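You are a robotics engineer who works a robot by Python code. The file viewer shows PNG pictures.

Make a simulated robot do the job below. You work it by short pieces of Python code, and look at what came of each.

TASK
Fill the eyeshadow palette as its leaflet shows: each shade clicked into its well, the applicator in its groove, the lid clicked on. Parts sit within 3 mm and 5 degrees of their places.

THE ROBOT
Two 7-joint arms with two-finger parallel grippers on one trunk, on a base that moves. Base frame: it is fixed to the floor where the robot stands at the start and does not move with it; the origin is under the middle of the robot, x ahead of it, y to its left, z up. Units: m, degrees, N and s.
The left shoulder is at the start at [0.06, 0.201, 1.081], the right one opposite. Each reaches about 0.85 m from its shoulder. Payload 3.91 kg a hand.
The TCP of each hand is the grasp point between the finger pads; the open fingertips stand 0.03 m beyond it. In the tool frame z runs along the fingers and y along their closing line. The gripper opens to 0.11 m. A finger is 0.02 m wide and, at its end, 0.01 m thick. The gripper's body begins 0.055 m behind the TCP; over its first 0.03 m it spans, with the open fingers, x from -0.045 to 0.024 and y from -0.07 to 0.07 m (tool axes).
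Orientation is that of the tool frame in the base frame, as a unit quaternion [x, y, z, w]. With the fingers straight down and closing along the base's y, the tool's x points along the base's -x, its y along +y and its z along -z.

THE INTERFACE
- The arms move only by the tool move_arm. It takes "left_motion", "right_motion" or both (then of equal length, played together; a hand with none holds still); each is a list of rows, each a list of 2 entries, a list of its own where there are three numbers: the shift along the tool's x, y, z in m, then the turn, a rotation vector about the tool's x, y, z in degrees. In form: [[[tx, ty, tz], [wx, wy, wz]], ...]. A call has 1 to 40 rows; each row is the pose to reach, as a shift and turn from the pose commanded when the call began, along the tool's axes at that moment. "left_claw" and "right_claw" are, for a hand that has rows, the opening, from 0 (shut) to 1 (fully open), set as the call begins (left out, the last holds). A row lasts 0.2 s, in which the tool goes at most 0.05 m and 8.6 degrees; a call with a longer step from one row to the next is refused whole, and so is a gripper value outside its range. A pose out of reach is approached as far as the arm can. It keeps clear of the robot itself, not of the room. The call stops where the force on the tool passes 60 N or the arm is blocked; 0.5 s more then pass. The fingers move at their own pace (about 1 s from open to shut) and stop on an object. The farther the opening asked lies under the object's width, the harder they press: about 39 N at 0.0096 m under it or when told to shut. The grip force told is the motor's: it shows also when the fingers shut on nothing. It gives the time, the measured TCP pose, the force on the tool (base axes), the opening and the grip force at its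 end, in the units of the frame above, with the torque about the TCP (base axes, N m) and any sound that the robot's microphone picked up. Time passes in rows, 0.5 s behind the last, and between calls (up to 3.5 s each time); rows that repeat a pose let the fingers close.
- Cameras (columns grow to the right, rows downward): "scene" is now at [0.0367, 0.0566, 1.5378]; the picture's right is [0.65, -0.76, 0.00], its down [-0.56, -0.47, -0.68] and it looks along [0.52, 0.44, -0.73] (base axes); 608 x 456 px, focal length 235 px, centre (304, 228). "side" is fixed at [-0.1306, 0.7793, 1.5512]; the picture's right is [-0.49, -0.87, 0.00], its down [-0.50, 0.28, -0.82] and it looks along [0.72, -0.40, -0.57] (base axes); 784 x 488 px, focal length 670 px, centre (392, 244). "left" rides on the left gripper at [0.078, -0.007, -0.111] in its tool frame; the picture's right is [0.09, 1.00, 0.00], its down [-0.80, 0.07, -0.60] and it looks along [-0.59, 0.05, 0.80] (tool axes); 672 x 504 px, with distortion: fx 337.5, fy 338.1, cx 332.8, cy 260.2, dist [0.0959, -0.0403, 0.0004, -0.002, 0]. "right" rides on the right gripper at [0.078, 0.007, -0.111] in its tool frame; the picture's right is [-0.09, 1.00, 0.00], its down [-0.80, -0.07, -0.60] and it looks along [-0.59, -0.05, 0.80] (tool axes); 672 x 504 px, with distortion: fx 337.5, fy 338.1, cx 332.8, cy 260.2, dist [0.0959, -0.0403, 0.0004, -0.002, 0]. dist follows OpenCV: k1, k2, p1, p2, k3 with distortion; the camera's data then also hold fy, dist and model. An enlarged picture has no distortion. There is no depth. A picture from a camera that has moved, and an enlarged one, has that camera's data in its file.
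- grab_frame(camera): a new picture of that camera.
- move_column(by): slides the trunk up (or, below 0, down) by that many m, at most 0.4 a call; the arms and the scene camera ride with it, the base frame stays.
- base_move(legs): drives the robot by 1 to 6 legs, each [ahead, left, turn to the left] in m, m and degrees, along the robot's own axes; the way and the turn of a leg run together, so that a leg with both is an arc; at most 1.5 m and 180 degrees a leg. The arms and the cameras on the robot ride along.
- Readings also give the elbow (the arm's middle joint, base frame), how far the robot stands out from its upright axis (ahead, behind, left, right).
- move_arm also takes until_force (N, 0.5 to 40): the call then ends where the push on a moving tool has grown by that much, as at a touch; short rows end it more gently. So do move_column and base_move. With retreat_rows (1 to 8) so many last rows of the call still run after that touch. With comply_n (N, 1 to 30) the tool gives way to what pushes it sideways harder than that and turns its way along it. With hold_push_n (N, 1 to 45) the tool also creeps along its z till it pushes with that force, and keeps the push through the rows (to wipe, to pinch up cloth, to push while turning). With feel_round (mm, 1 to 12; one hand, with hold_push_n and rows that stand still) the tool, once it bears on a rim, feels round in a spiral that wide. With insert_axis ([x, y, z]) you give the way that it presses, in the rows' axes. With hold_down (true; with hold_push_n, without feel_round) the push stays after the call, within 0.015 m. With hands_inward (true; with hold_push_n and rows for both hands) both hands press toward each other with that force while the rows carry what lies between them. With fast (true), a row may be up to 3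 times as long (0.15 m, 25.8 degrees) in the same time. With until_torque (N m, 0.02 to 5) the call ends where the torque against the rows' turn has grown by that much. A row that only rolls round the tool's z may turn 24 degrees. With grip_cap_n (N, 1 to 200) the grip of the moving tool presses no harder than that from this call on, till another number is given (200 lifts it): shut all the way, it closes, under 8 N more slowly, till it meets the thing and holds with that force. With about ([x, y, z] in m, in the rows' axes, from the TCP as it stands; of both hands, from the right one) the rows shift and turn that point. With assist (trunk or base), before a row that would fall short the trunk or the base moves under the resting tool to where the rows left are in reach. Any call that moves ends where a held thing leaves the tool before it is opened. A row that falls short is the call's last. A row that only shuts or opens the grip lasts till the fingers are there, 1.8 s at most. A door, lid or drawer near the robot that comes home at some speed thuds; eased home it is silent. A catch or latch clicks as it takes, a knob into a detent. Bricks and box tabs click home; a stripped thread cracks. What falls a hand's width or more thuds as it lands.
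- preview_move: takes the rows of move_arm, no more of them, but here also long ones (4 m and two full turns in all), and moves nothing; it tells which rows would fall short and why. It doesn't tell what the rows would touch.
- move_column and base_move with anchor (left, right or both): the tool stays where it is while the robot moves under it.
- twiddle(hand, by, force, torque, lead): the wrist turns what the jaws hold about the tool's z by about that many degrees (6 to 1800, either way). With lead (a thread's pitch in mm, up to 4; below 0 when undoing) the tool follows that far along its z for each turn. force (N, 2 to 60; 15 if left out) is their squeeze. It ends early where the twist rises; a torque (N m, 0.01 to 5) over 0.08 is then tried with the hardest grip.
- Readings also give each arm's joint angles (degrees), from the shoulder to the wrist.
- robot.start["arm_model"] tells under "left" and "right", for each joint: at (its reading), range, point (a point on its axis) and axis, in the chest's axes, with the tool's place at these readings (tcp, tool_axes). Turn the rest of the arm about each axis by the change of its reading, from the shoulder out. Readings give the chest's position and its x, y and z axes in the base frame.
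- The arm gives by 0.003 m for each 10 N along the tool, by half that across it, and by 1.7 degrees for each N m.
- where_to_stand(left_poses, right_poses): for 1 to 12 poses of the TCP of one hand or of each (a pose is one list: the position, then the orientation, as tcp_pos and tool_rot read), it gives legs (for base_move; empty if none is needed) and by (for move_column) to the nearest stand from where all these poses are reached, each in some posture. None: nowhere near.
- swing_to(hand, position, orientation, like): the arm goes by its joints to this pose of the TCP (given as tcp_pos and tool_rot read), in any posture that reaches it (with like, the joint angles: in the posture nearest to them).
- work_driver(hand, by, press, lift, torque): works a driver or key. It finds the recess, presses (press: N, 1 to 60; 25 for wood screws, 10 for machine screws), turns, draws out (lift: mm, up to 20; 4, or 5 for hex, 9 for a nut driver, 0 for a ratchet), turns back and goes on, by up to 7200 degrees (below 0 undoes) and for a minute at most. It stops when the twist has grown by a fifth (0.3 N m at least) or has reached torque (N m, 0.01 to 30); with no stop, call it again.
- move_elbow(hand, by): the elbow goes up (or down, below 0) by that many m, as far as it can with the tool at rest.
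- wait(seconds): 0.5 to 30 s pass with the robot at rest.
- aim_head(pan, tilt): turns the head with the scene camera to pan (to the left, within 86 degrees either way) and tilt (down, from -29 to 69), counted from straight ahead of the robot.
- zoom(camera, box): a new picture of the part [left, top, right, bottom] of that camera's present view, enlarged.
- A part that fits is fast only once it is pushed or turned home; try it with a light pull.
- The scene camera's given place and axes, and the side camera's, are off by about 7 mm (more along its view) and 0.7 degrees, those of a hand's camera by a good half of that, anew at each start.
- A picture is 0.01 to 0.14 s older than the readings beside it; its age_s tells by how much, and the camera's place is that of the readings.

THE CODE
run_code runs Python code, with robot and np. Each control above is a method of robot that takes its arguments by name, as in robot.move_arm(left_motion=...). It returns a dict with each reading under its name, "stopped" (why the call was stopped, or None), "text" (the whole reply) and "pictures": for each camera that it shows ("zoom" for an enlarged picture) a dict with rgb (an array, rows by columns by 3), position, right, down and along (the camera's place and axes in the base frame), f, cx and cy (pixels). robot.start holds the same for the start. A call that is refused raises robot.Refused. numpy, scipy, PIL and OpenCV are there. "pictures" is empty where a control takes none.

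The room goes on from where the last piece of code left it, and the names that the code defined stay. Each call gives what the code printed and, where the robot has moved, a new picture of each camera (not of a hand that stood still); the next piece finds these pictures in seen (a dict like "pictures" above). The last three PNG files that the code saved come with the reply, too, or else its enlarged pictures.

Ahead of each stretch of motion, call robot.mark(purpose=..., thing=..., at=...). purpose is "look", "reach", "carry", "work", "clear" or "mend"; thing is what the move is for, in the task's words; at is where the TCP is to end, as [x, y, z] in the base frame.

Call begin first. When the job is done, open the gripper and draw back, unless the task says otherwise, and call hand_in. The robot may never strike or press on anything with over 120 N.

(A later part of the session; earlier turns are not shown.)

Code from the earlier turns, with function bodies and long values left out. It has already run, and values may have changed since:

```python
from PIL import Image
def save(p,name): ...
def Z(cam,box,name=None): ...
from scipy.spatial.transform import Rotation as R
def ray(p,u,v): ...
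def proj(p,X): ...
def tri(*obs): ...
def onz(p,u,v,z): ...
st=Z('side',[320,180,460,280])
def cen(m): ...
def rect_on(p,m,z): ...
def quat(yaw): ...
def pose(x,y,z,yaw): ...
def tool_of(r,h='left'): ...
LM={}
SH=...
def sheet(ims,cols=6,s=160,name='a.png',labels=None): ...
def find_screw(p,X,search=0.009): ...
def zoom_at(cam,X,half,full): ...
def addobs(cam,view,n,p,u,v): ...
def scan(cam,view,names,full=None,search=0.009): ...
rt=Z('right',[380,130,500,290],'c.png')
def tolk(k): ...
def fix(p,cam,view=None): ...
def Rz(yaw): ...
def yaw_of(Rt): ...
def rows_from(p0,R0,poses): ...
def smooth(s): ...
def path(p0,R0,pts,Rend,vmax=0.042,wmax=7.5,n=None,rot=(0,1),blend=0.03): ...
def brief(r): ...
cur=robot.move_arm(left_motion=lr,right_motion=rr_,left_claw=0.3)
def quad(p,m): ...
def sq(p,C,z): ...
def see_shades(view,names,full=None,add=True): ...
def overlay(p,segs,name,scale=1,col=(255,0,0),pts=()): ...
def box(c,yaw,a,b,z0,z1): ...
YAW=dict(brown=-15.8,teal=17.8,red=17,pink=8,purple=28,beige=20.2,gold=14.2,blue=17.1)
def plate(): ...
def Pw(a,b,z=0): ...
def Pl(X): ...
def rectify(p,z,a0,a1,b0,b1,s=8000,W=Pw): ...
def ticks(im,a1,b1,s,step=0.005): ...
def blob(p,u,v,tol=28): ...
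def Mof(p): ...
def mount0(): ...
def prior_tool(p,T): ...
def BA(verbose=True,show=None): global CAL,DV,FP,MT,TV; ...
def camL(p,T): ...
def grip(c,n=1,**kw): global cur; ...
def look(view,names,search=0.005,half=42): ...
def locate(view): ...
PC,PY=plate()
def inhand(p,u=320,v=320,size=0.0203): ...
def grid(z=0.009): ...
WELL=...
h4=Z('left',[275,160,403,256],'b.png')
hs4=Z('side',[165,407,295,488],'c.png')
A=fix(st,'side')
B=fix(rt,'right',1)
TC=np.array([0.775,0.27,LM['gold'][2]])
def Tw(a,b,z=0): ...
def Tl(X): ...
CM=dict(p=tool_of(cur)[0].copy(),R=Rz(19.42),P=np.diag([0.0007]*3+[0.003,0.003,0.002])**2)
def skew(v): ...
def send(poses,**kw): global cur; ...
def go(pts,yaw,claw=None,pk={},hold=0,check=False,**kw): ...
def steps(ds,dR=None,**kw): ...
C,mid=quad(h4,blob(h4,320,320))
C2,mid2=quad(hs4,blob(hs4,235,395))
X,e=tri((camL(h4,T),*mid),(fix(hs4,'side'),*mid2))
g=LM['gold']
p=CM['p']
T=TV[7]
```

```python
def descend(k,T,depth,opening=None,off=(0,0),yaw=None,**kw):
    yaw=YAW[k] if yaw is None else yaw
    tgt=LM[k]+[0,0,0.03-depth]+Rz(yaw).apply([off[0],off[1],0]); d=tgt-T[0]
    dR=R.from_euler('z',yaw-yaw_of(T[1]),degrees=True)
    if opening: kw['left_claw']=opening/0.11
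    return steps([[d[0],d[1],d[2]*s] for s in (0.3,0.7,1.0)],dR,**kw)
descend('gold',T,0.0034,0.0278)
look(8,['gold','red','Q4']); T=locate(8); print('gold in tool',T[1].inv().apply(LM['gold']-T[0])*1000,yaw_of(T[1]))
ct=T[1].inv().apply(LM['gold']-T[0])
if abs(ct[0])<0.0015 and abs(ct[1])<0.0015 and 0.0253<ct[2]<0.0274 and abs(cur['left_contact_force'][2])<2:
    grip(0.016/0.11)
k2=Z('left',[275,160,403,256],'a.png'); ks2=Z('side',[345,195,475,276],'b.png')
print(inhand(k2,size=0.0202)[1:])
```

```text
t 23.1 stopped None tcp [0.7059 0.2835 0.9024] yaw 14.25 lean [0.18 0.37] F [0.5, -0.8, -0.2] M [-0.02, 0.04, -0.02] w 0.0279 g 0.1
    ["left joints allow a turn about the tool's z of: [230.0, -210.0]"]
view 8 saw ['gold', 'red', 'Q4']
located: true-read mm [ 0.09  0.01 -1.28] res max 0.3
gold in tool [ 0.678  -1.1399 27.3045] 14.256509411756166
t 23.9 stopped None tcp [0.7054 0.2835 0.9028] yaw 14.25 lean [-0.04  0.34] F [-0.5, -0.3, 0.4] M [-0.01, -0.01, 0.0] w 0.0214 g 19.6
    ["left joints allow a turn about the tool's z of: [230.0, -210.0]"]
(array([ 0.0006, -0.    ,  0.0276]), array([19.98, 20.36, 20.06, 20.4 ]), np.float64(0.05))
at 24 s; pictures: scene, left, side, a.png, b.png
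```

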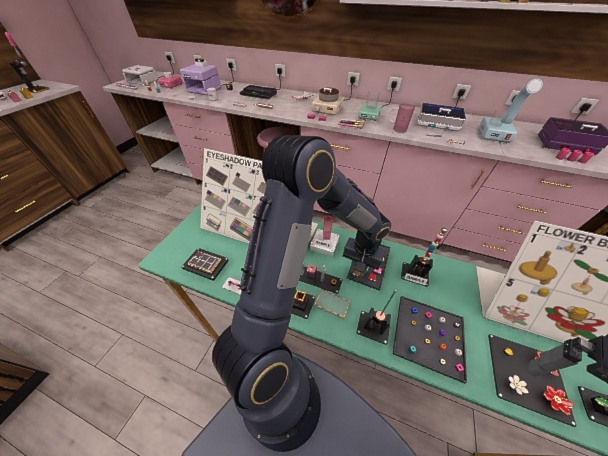

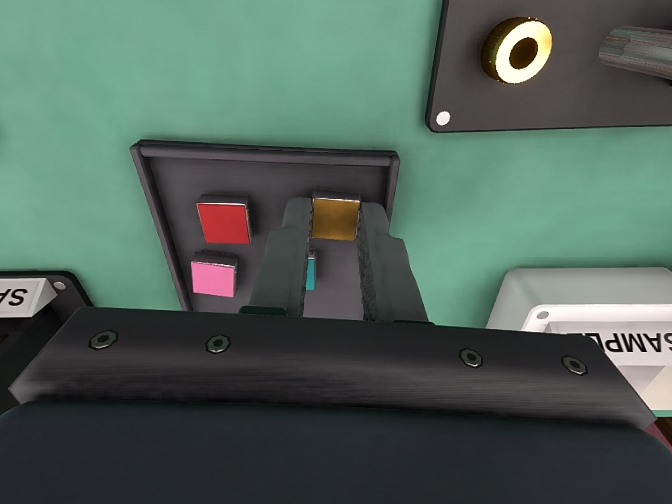

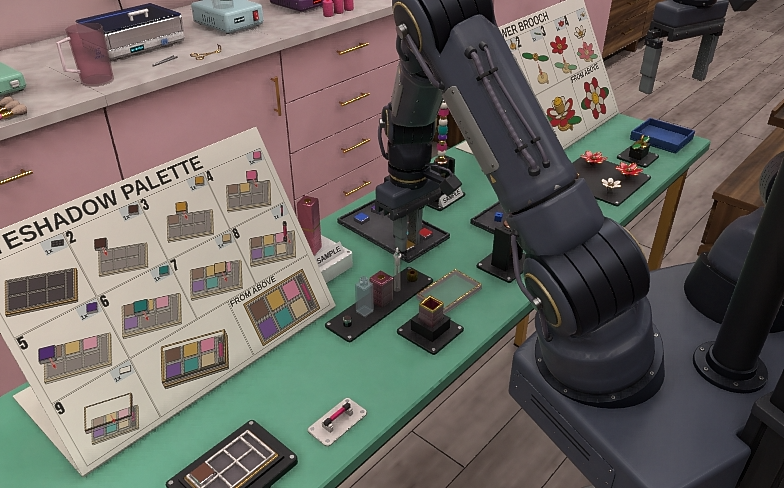

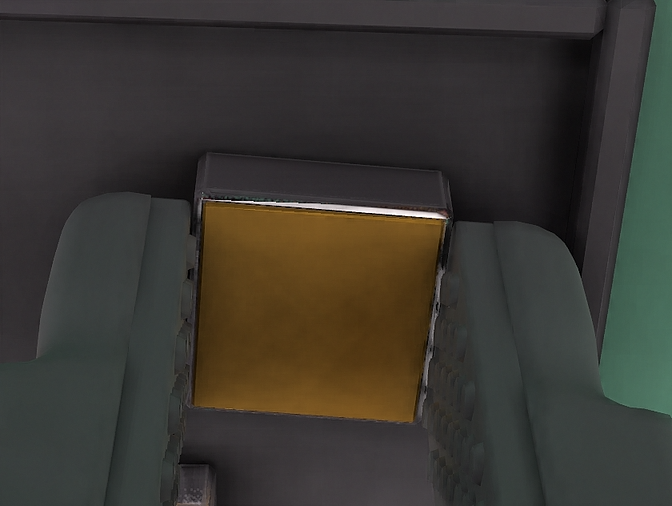

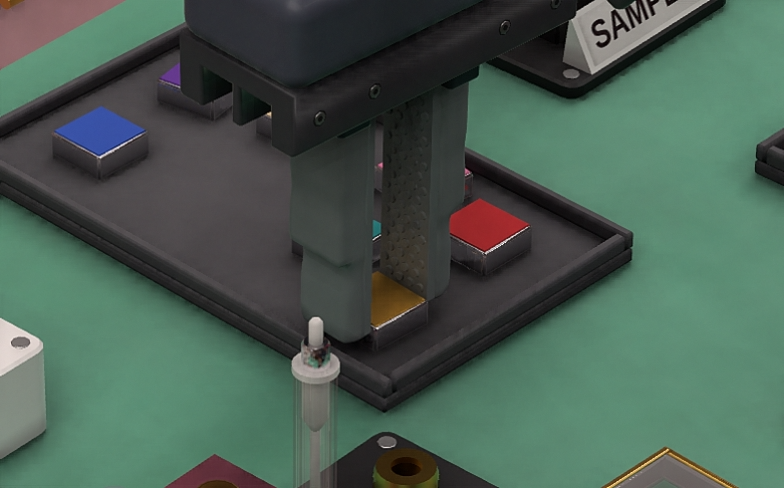

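```python
PC,PY=plate(); RP=R.from_euler('z',PY,degrees=True)
def carry(k,yaw,zh=0.925):
    w=Pw(*WELL[k]); p=CM['p']
    robot.mark(purpose='carry',thing=k+' shade',at=[float(w[0]),float(w[1]),0.913])
    return go([[p[0],p[1],0.99],[0.60,0.35,1.03],[w[0],w[1],1.0],[w[0],w[1],zh]],yaw,pk=dict(blend=0.07,rot=(0.1,0.9)),check=True)
carry('gold',PY+90)
look(9,['P1','P2','P3','P4','A1','A2']); BA(show=['P1']); PC,PY=plate()
T=TV[9]
h1=Z('left',[275,160,403,256],'c.png'); hs1=Z('side',[165,407,295,488])
C,c,l,a=inhand(h1,size=0.0202); print(c,l,a)
X=T[0]+T[1].apply(c); print('pan',Pl(X)*1000,yaw_of(T[1])-PY,np.degrees(T[1].apply([0,0,1])[:2]))
def grid(z=0.009):
    s=[[Pw(a,0.0433,z),Pw(a,-0.0433 if a else -0.032,z)] for a in (-0.0251,0,0.0251)]
    return s+[[Pw(-0.0251,b,z),Pw(0.0251,b,z)] for b in (0.0433,0.0182,-0.0069,-0.032,-0.0433)]
hz=Z('left',[200,70,470,272])
Image.fromarray(ticks(rectify(camL(hz,T),0.009,-0.035,0.035,-0.055,0.055,10000),0.035,0.055,10000)).save('a.png')
overlay(fix(hs1,'side'),grid()+box(X,yaw_of(T[1]),0.022,0.022,X[2]-0.009,X[2]),'b.png',1.5)
```

```text
19 every row is in reach
t 28.7 stopped None tcp [0.4103 0.7076 0.924 ] yaw 109.54 lean [-0.07 -0.09] F [-0.2, 0.4, 0.0] M [-0.02, -0.03, 0.01] w 0.0214 g 19.4
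    ["left joints allow a turn about the tool's z of: [220.0, -180.0]"]
view 9 saw ['P1', 'P2']
rms 0.26 0.21 bad [] FP [0.0097 0.0008 0.0296] fing [-0.3  0.  -0.3  0.8  0.2 -0.2 -0.  -0.6  0.   0.3 -0.3  0.2 -0.8  0.6  0.1 -0.5  0.9  0.9 -0.5  0.5 -0.8 -0.3  0.2  0.1]
mount [  77.5334   -7.2519 -108.592 ] [ 0.1521 -0.1603  0.1527] [0.2045 0.3192 0.4186]
P1 [0.4571 0.6553 0.8723] [0.2 0.2 0.5]
view 0 true-read mm [-0.17 -0.18  0.14] [ 0.02  0.05 -0.02]
view 1 true-read mm [-0.28  0.67 -0.55] [0.01 0.05 0.04]
view 2 true-read mm [-0.17  0.03  0.83] [0.02 0.05 0.02]
view 3 true-read mm [ 0.79 -0.03  0.52] [-0.03 -0.06 -0.09]
view 4 true-read mm [-0.99  0.86 -0.86] [ 0.07 -0.03 -0.05]
view 5 true-read mm [ 0.13 -0.5   0.62] [-0.02 -0.04 -0.02]
view 6 true-read mm [ 0.38 -0.55  0.2 ] [-0.01  0.03  0.07]
view 7 true-read mm [ 0.36 -0.42 -0.02] [-0.02 -0.   -0.05]
view 8 true-read mm [ 0.1  -0.03 -1.  ] [ 0.01  0.04 -0.  ]
view 9 true-read mm [-0.2  -0.23  0.33] [ 0.07 -0.02  0.04]
[ 0.0003 -0.      0.0281] [20.15 20.45 19.84 20.36] 0.12
pan [12.0789  5.6028 23.8338] 90.0294798794117 [-0.0456 -0.0245]
at 29 s; pictures: scene, left, side, c.png, a.png, b.png
```

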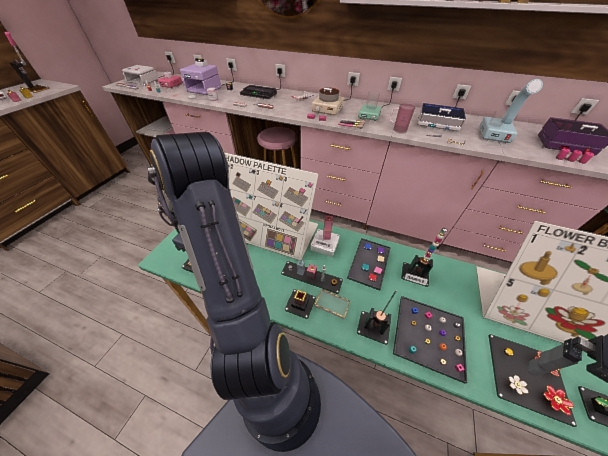

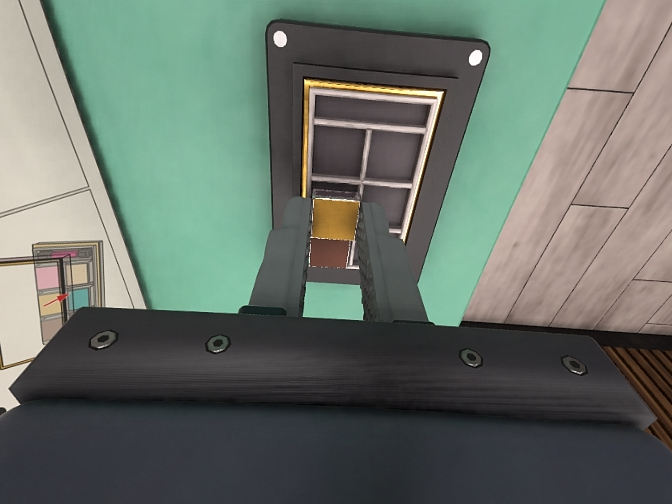

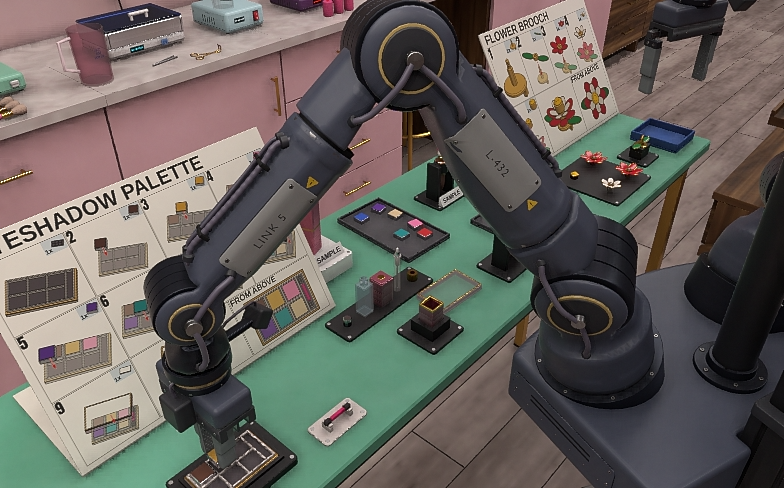

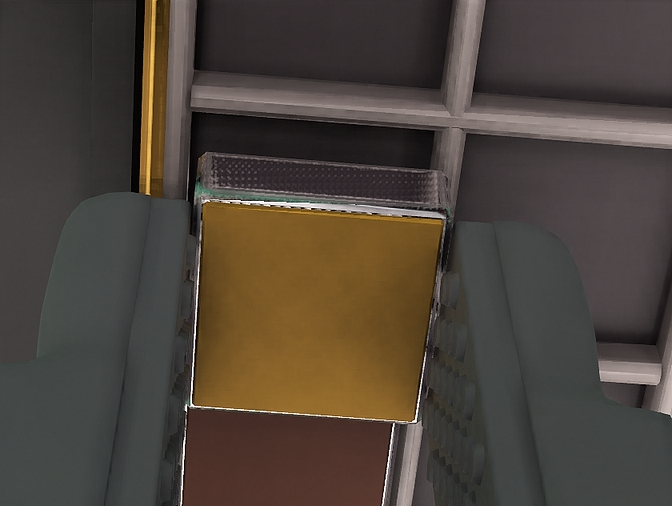

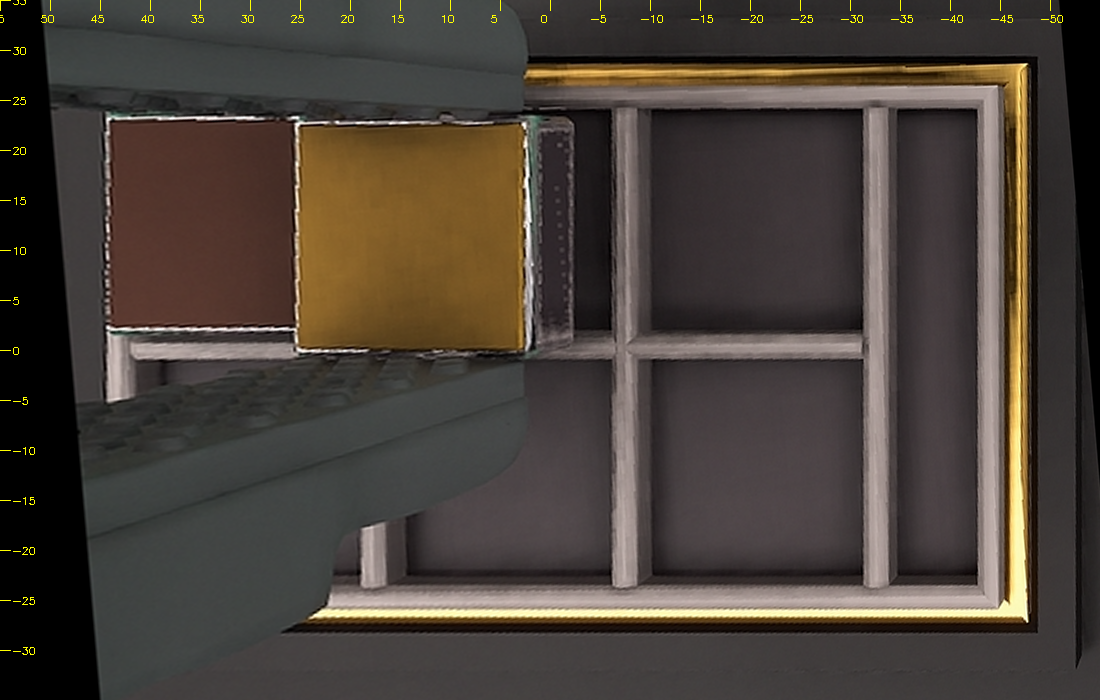

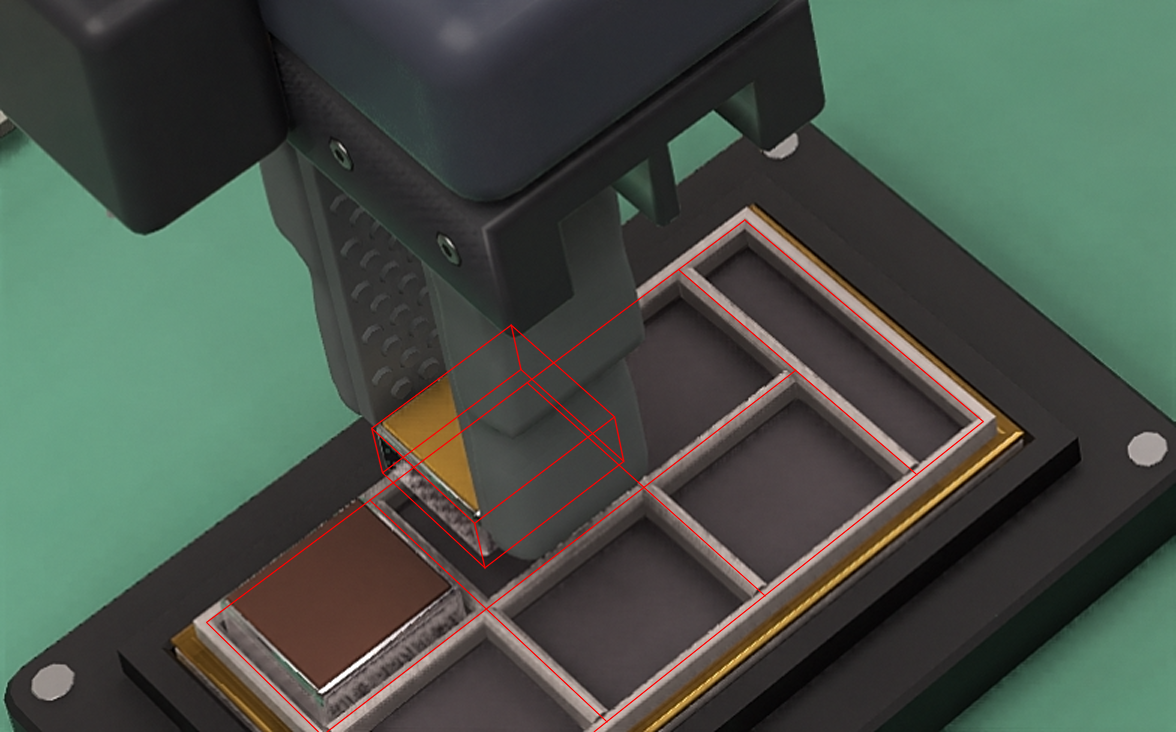

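```python
def insert(da,db,ztop,T,yaw,until=6,over=0.004):
    d=RP.apply([da,db,0]); dR=R.from_euler('z',yaw-yaw_of(T[1]),degrees=True)
    tot=ztop-0.0141+over; zs=[0.002]
    while zs[-1]<tot: zs.append(zs[-1]+(0.002 if zs[-1]<ztop-0.021 else 0.0012))
    return steps([d+[0,0,-z] for z in zs],dR,until_force=until)
insert(0.00075,0.0001,0.0245,T,PY+90,over=0.005)
def seatcheck(view,k,zin):
    look(view,['P1','P2','P3','P4']); T=locate(view)
    h=Z('left',[275,160,403,256],'a.png'); hs=Z('side',[165,407,295,488],'b.png')
    C,mid=quad(h,blob(h,320,320)); q=camL(h,(np.zeros(3),R.identity())); c=onz(q,*mid,zin)
    print(k,'top in palette frame',Pl(T[0]+T[1].apply(c))*1000,'in hand',c*1000,sq(q,C,zin)[1:]); return T
T=seatcheck(10,'gold',0.0273)
```

```text
t 31.1 stopped stopped in row 9 (left hand): the force on the tool changed by as much as was asked; the commanded pose now lies on the row's line, as far along as the tool got tcp [0.4108 0.7081 0.9148] yaw 109.54 lean [-0.16 -0.03] F [-1.4, 1.3, -1.0] M [0.09, 0.04, 0.01] w 0.0214 g 19.3
    ["left joints allow a turn about the tool's z of: [220.0, -180.0]", "stopped in row 9 (left hand): the force on the tool changed by as much as was asked; the commanded pose now lies on the row's line, as far along as the tool got"]
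view 10 saw ['P1', 'P2']
located: true-read mm [ 0.56 -0.62  0.94] res max 0.1
gold top in palette frame [13.3343  4.8044 16.0698] in hand [ 0.8251 -0.0686 27.3   ] (array([19.83, 20.27, 19.93, 20.22]), np.float64(0.06))
at 31 s; pictures: scene, left, side, a.png, b.png
```

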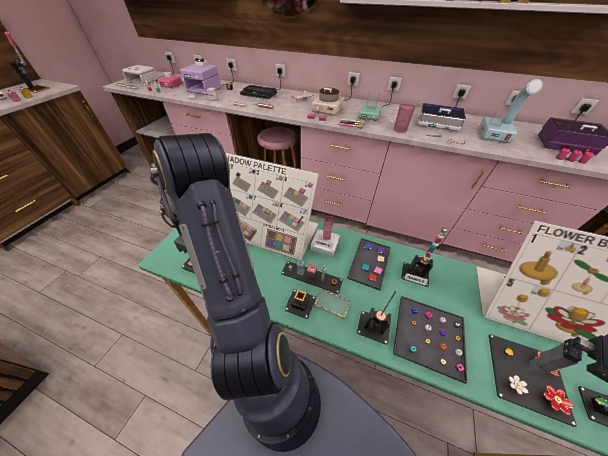

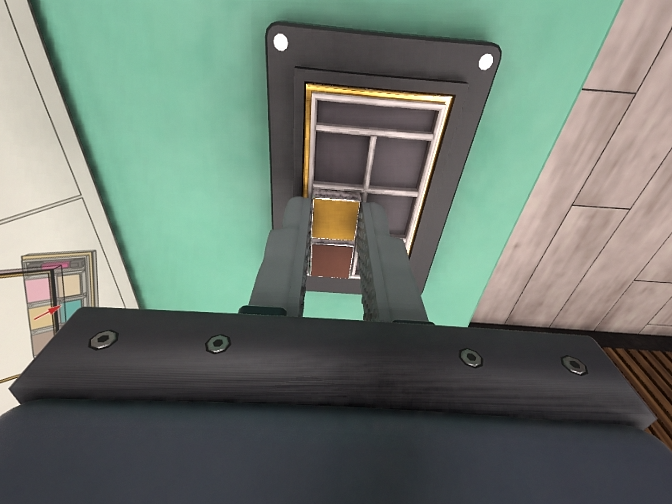

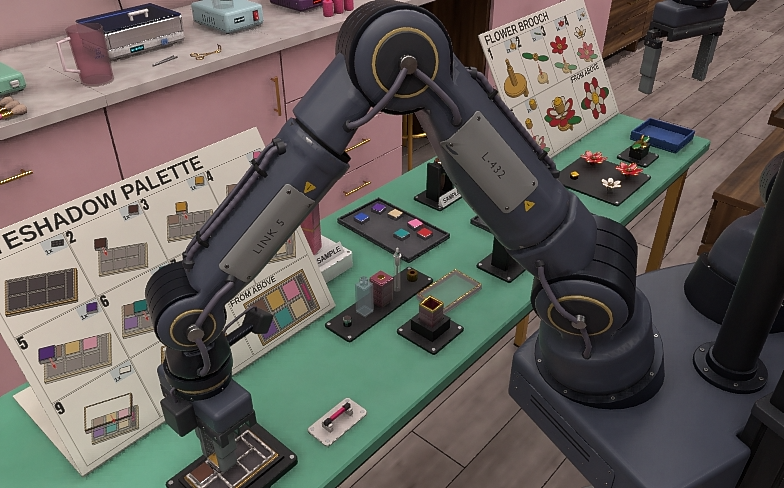

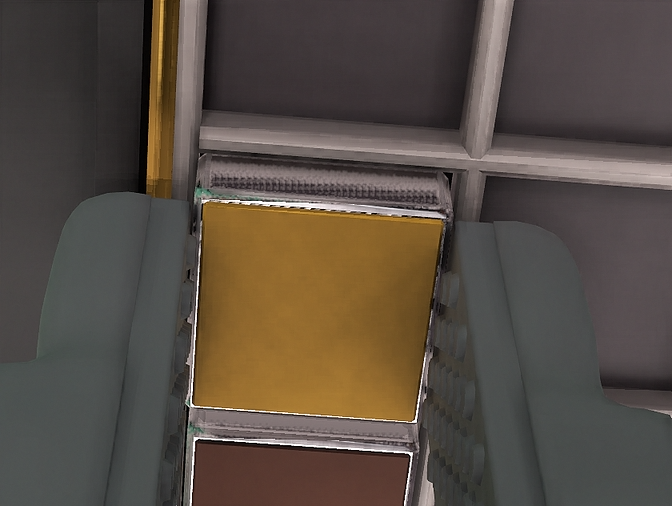

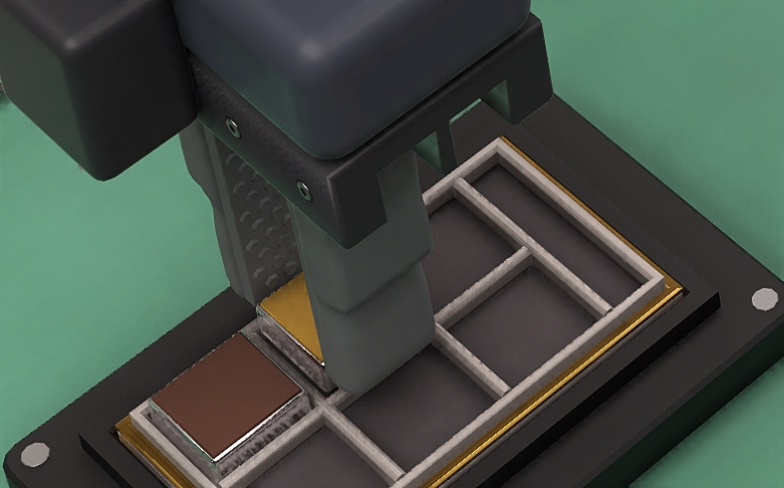

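```python
robot.mark(purpose='work',thing='gold shade',at=[float(x) for x in CM['p']-[0,0,0.002]])
d=RP.apply([-0.0003,0.0003,0])
steps([d+[0,0,-z] for z in np.arange(0.001,0.0071,0.001)],until_force=14)
T=seatcheck(11,'gold',0.0273)
```

```text
t 32.8 stopped None tcp [0.4111 0.7086 0.9132] yaw 109.63 lean [-0.12  0.23] F [-1.2, 1.2, 13.0] M [0.03, 0.1, -0.05] w 0.0214 g 19.5
    ["left joints allow a turn about the tool's z of: [250.0, -180.0]", 'heard: snap']
view 11 saw ['P1', 'P2']
located: true-read mm [-0.3  -0.9  -0.13] res max 0.1
gold top in palette frame [12.9462  5.3224 13.3977] in hand [ 0.8035 -0.0886 27.3   ] (array([19.87, 20.29, 19.92, 20.23]), np.float64(0.1))
at 33 s; pictures: scene, side, a.png, b.png
```

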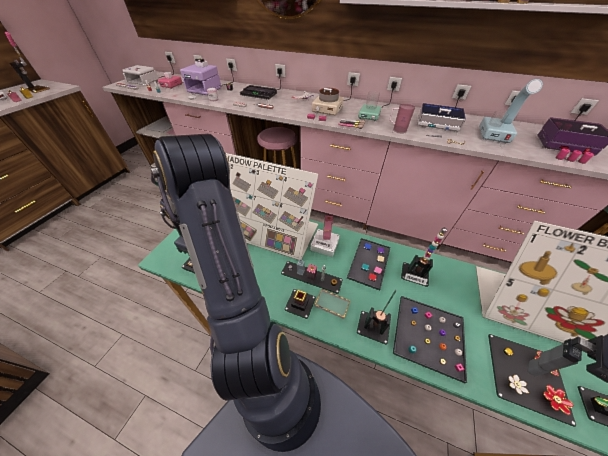

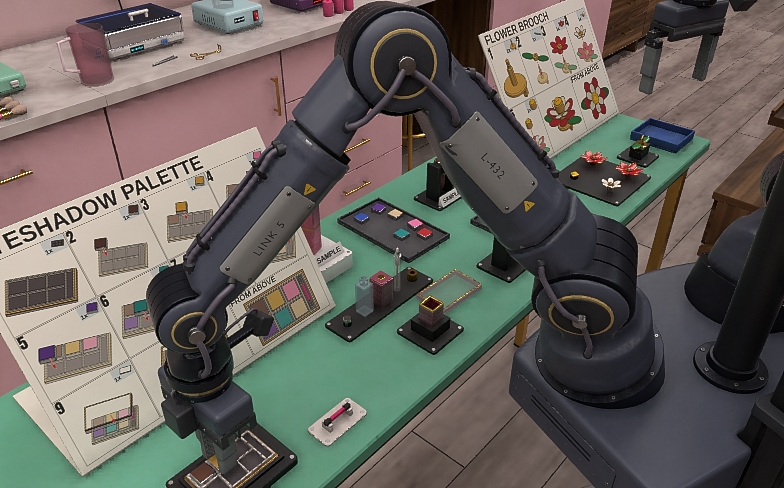

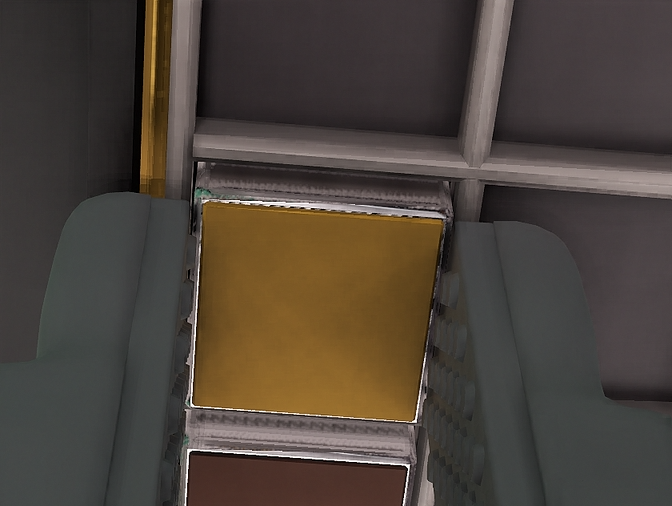

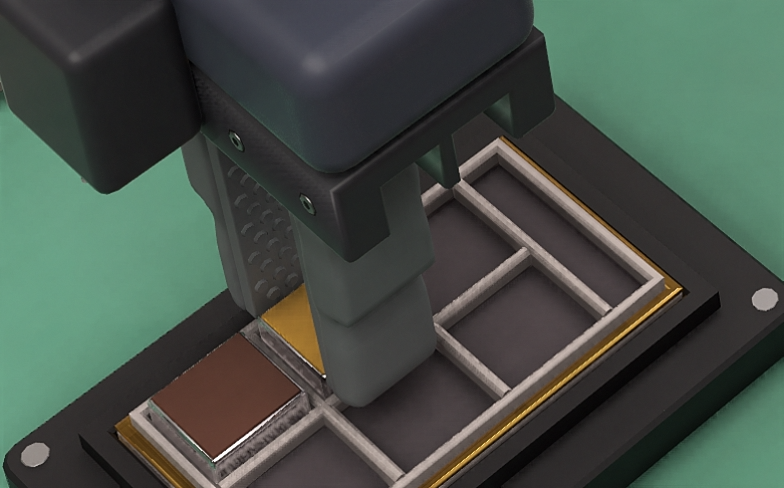

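```python
def release(k,opening=0.028):
    robot.mark(purpose='clear',thing=k,at=[float(x) for x in CM['p']+[0,0,0.05]])
    f=cur['left_contact_force'][2]
    if f>2.5: steps([[0,0,(f-0.5)*0.0003]])
    grip(opening/0.11)
def reach(k,yaw=None,claw=None,zh=0.915,off=(0,0)):
    yaw=YAW[k] if yaw is None else yaw
    g=LM[k]+Rz(yaw).apply([off[0],off[1],0]); p=CM['p']
    robot.mark(purpose='reach',thing=k+' shade',at=[float(g[0]),float(g[1]),float(g[2]+0.027)])
    go([[p[0],p[1],0.99],[0.60,0.35,1.03],[g[0],g[1],1.0],[g[0],g[1],zh]],yaw,claw=claw,pk=dict(blend=0.07,rot=(0.1,0.9)),check=True)
release('gold shade')
reach('pink')
look(12,['red','teal','pink','beige','purple','blue','Q1','Q4']); T=locate(12)
print('pink in tool',T[1].inv().apply(LM['pink']-T[0])*1000,yaw_of(T[1]))
k1=Z('left',[215,100,415,250],'a.png'); ks1=Z('side',[345,185,475,266],'b.png'); ps1=Z('side',[165,407,295,488],'c.png')
```

```text
t 33.3 stopped None tcp [0.411  0.7086 0.9133] yaw 109.63 lean [-0.03  0.16] F [-0.3, 1.6, 2.9] M [0.04, 0.04, -0.01] w 0.0214 g 20.2
    ["left joints allow a turn about the tool's z of: [220.0, -180.0]"]
t 34.6 stopped None tcp [0.4092 0.706  0.913 ] yaw 109.63 lean [-0.12  0.23] F [-0.3, -0.5, -0.8] M [0.03, 0.0, 0.01] w 0.0281 g 0.0
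    ["left joints allow a turn about the tool's z of: [220.0, -180.0]"]
20 every row is in reach
t 39.0 stopped None tcp [0.7576 0.2365 0.9138] yaw 7.91 lean [-0.24  0.21] F [-0.3, -0.3, -0.3] M [0.0, 0.02, 0.0] w 0.0281 g 0.0
    ["left joints allow a turn about the tool's z of: [230.0, -200.0]"]
view 12 saw ['red', 'teal', 'pink', 'beige']
located: true-read mm [0.49 0.05 0.45] res max 0.5
pink in tool [-0.7153 -0.9495 40.2546] 7.950972047112507
at 39 s; pictures: scene, left, side, a.png, b.png, c.png
```

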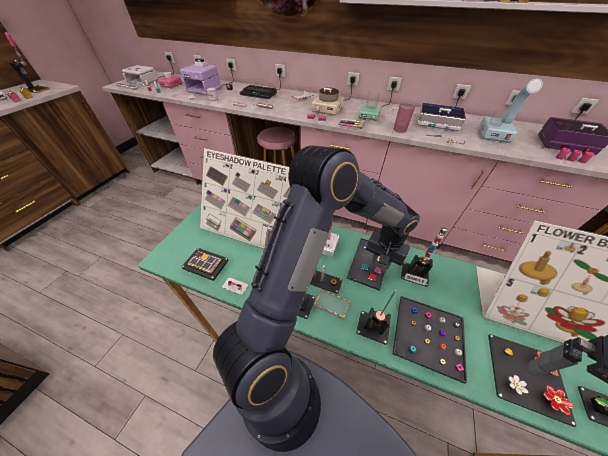

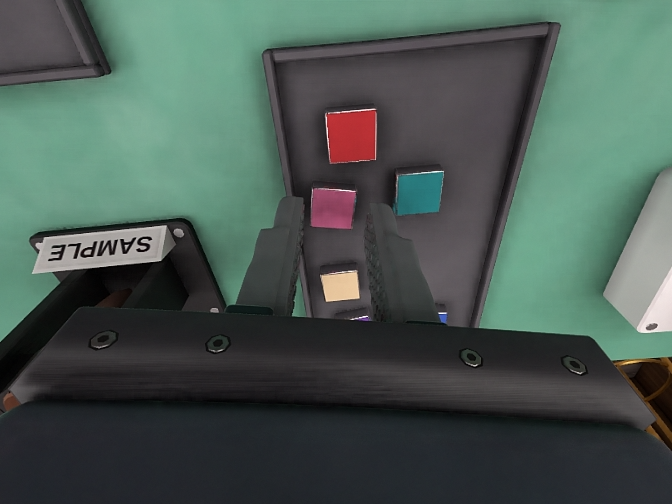

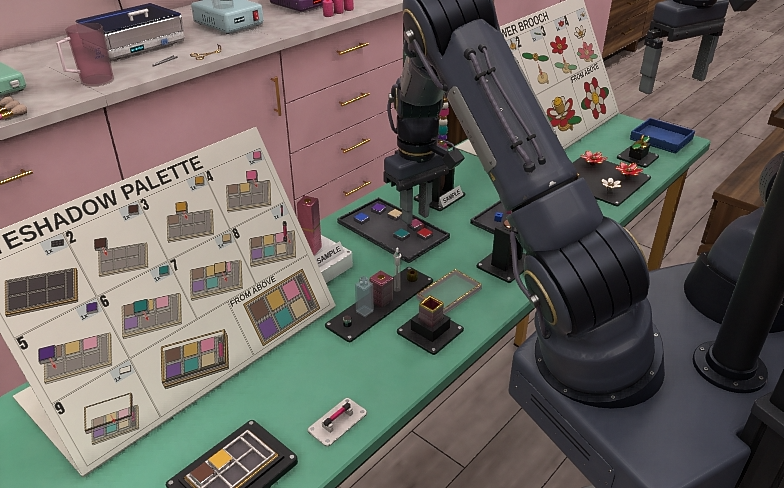

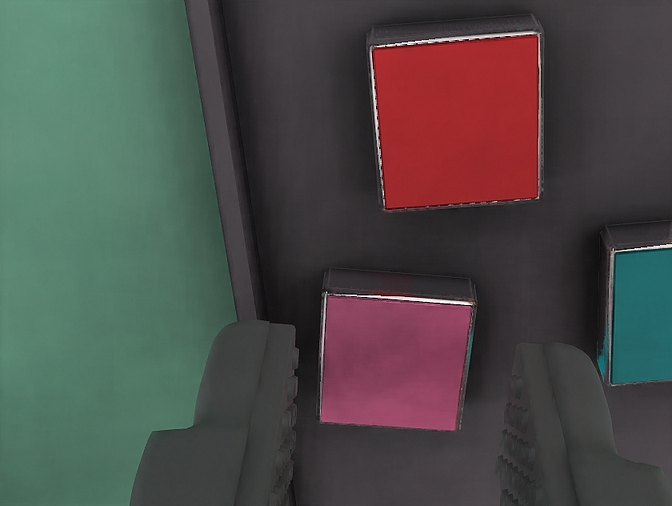

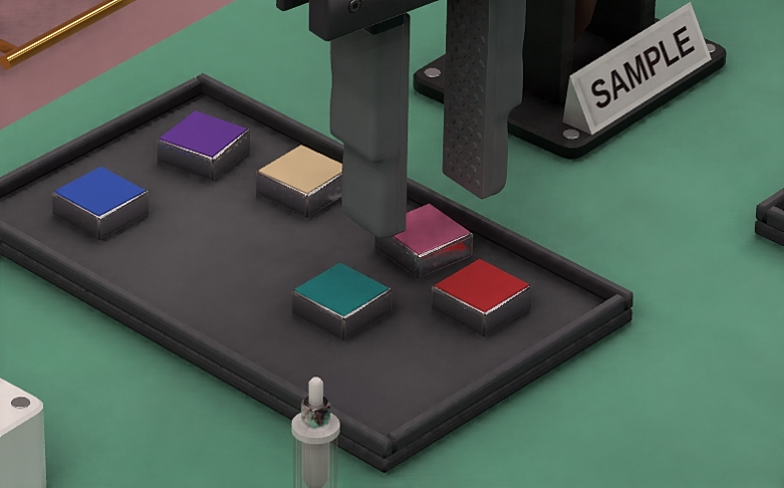

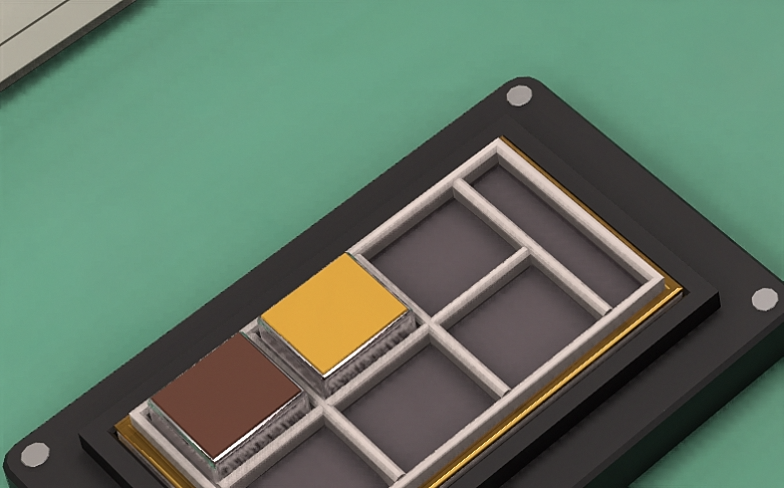

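```python
def pick(k,T,view,depth,names,opening=None,yaw=None,off=(0,0),zr=(0.0255,0.0277)):
    descend(k,T,depth,opening,off=off,yaw=yaw)
    look(view,names); T=locate(view); ct=T[1].inv().apply(LM[k]-T[0]); print(k,'in tool',ct*1000,yaw_of(T[1]))
    if abs(ct[0]+off[0])<0.002 and abs(ct[1])<0.0018 and zr[0]<ct[2]<zr[1] and abs(cur['left_contact_force'][2])<2.5:
        grip(0.016/0.11)
    else: print('NOT GRIPPED')
    h=Z('left',[275,160,403,256],'a.png'); Z('side',[345,185,475,266],'b.png'); print(inhand(h,size=0.0202)[1:])
    return ct
ct=pick('pink',T,13,0.0030,['red','teal','pink','beige'])
```

```text
t 40.0 stopped None tcp [0.7605 0.2353 0.9005] yaw 8.02 lean [-0.24  0.21] F [0.5, -0.1, -0.7] M [0.01, -0.02, 0.04] w 0.0281 g 0.0
    ["left joints allow a turn about the tool's z of: [230.0, -200.0]"]
view 13 saw ['red', 'teal', 'pink', 'beige']
located: true-read mm [-1.1  -0.01  1.32] res max 1.3
pink in tool [ 0.4674  0.5648 27.8344] 7.98391928824896
NOT GRIPPED
(array([0.0008, 0.0006, 0.0273]), array([20.08, 20.38, 19.92, 20.42]), np.float64(-0.24))
at 40 s; pictures: scene, left, side, a.png, b.png
```

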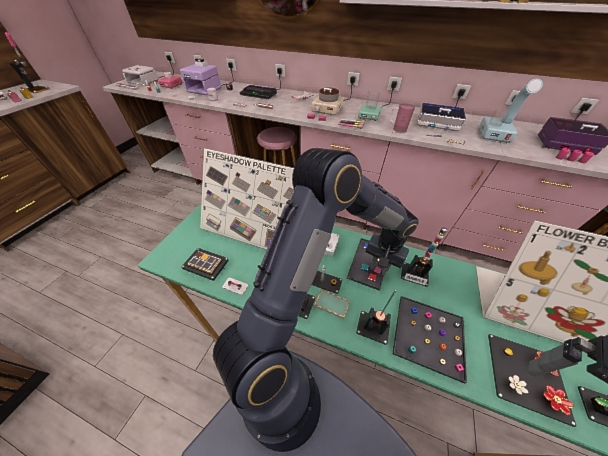

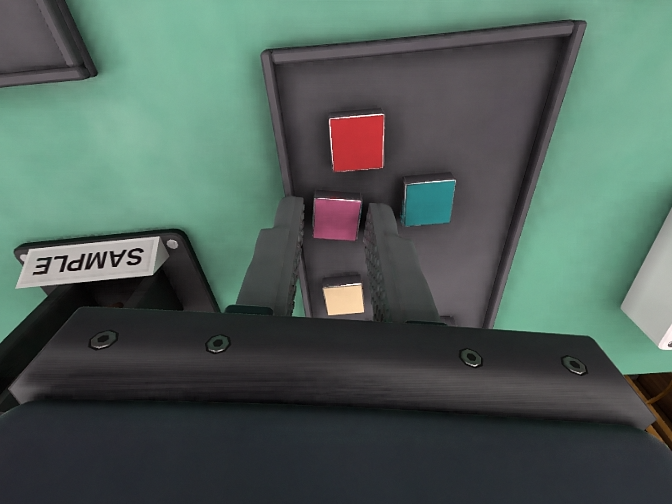

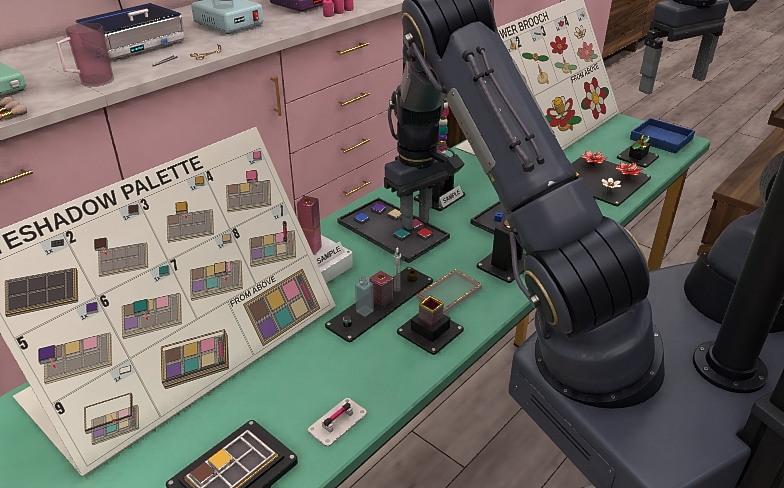

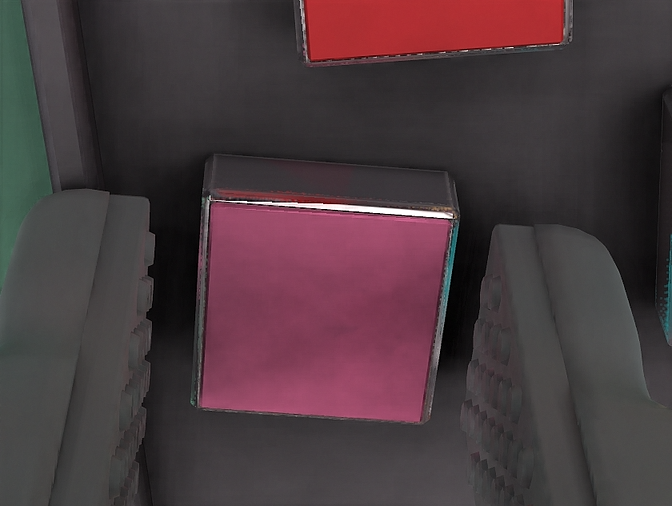

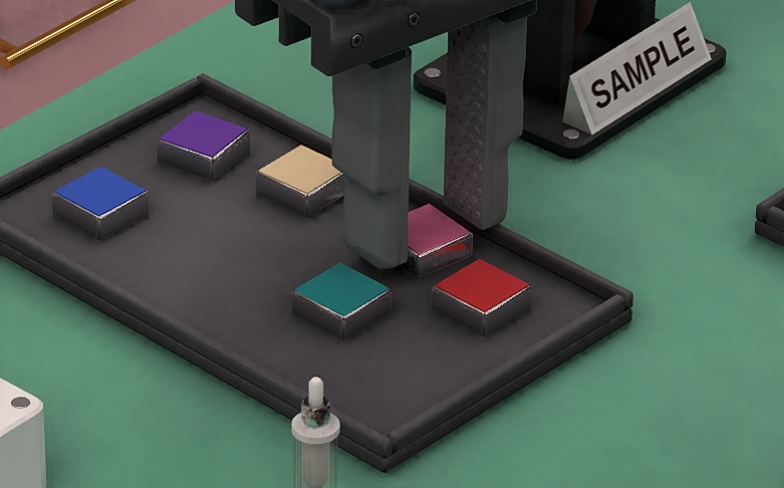

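```python
steps([[0,0,-0.0005]]*3,left_claw=0.016/0.11)
look(14,['red','teal','beige']); T=locate(14)
zin=float((T[0][2]-LM['pink'][2])); print('zin',zin)
assert cur['left_grasp_force']>15 and 0.0205<cur['left_grip_width']<0.022
carry('pink',PY+90)
def hover(view,k,zin):
    look(view,['P1','P2','P3','P4','A1','A2']); T=locate(view)
    h=Z('left',[275,160,403,256],'c.png'); hs=Z('side',[165,407,295,488])
    C,mid=quad(h,blob(h,320,320)); q=camL(h,(np.zeros(3),R.identity())); c=onz(q,*mid,zin)
    X=T[0]+T[1].apply(c); print(k,'pan',Pl(X)*1000,'in hand',c*1000,sq(q,C,zin)[1:],'yaw',yaw_of(T[1])-PY,np.degrees(T[1].apply([0,0,1])[:2]))
    hz=Z('left',[170,60,470,285])
    Image.fromarray(ticks(rectify(camL(hz,T),0.0087,-0.035,0.035,-0.055,0.055,10000),0.035,0.055,10000)).save('a.png')
    overlay(fix(hs,'side'),grid()+box(X,yaw_of(T[1]),0.022,0.022,X[2]-0.009,X[2]),'b.png',1.5)
    return T,Pl(X)
T,X=hover(15,'pink',zin)
```

```text
t 41.1 stopped None tcp [0.7596 0.235  0.9002] yaw 7.91 lean [ 0.02 -0.34] F [0.4, 0.1, 0.2] M [0.04, 0.0, 0.0] w 0.0212 g 19.6
    ["left joints allow a turn about the tool's z of: [230.0, -200.0]"]
view 14 saw ['red', 'teal', 'beige']
located: true-read mm [-0.94  0.6   1.22] res max 0.4
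zin 0.027434658324873684
20 every row is in reach
t 45.5 stopped None tcp [0.4185 0.684  0.9258] yaw 109.54 lean [-0.12  0.23] F [0.0, -0.4, 0.6] M [0.0, 0.02, 0.0] w 0.0212 g 19.6
    ["left joints allow a turn about the tool's z of: [220.0, -180.0]"]
view 15 saw ['P1', 'P2']
located: true-read mm [-0.79  0.42  0.58] res max 0.1
pink pan [ 11.6454 -17.7363  26.5815] in hand [-0.4072 -0.0874 27.4347] (array([19.94, 20.42, 19.85, 20.26]), np.float64(0.62)) yaw 90.02455685996571 [-0.1332  0.1736]
at 46 s; pictures: scene, left, side, c.png, a.png, b.png
```

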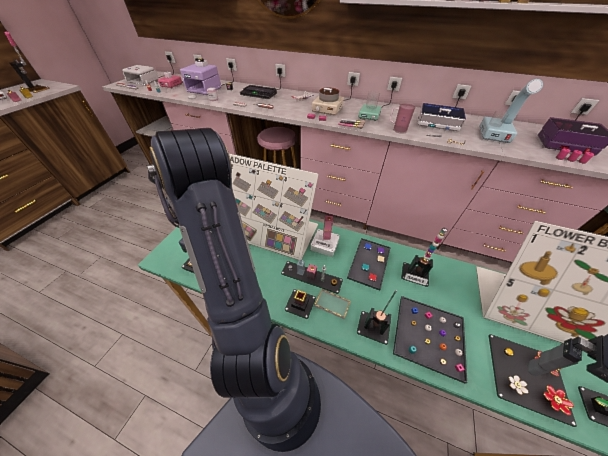

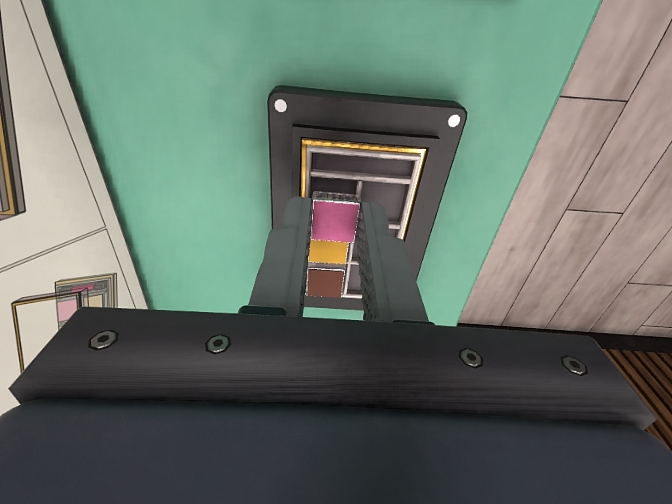

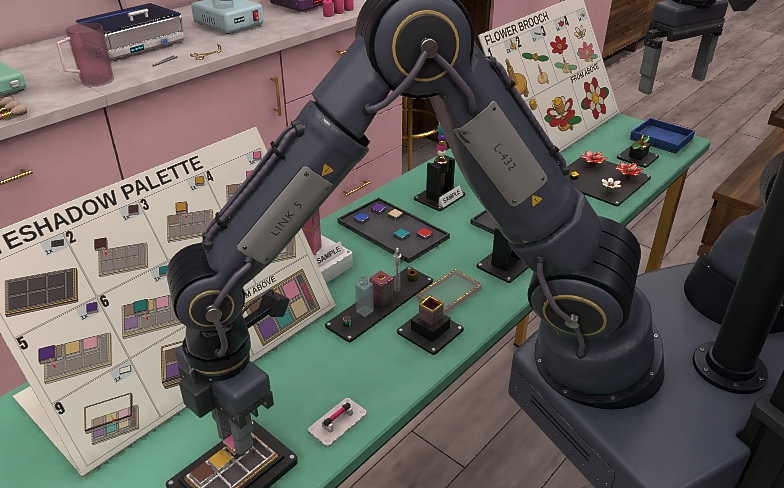

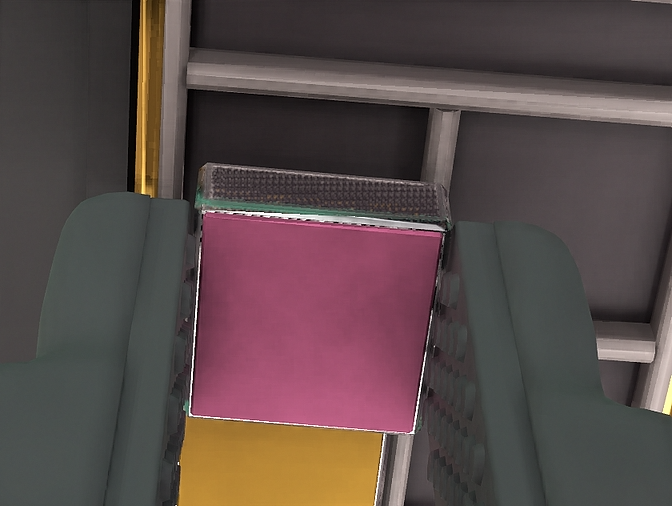

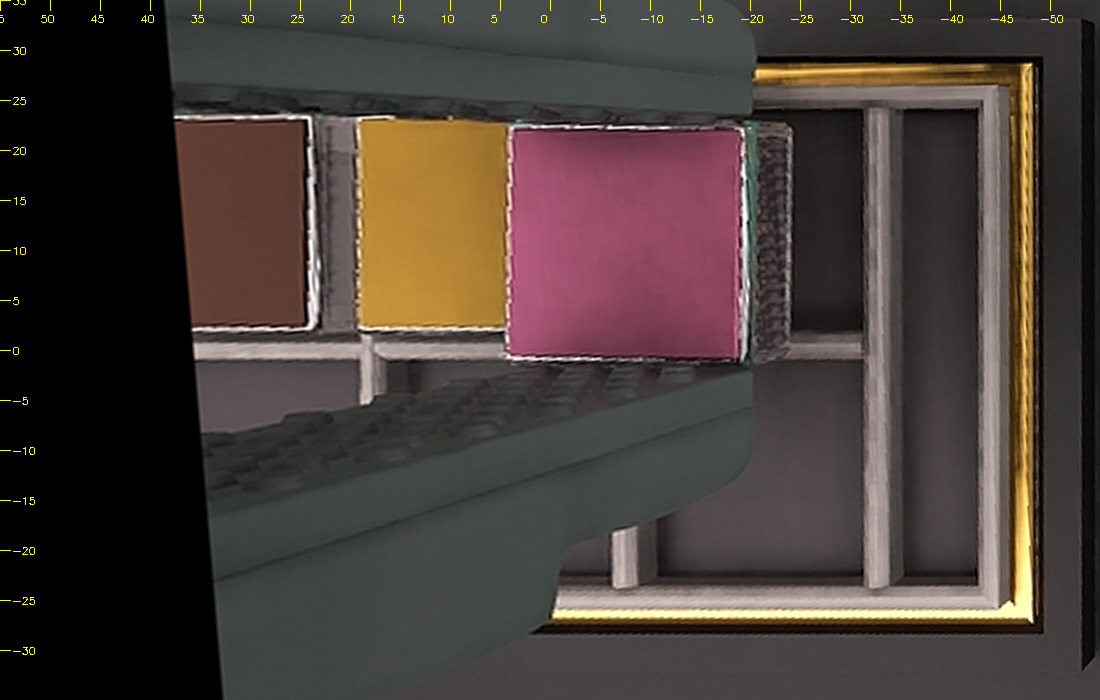

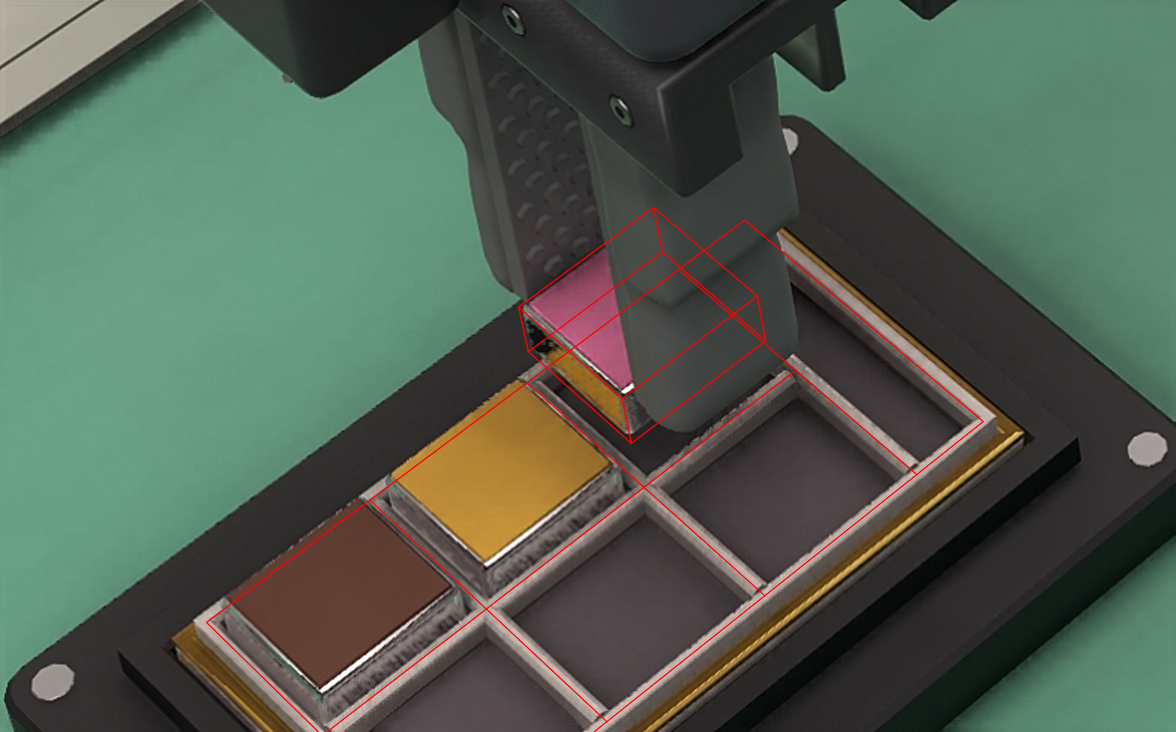

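```python
insert(0.0011,-0.00195,X[2],T,PY+90.5,until=12,over=0.004)
T=seatcheck(16,'pink',zin)
```

```text
t 48.1 stopped None tcp [0.4206 0.6829 0.9139] yaw 110.11 lean [0.07 0.09] F [0.2, 0.2, 6.9] M [0.0, -0.06, -0.03] w 0.0212 g 19.4
    ["left joints allow a turn about the tool's z of: [220.0, -180.0]", 'heard: snap']
view 16 saw ['P1', 'P2']
located: true-read mm [-1.02  0.05 -0.86] res max 0.2
pink top in palette frame [ 12.9626 -19.8579  13.2373] in hand [-0.3382 -0.0762 27.4347] (array([19.87, 20.31, 20.03, 20.28]), np.float64(0.49))
at 48 s; pictures: scene, left, side, a.png, b.png
```

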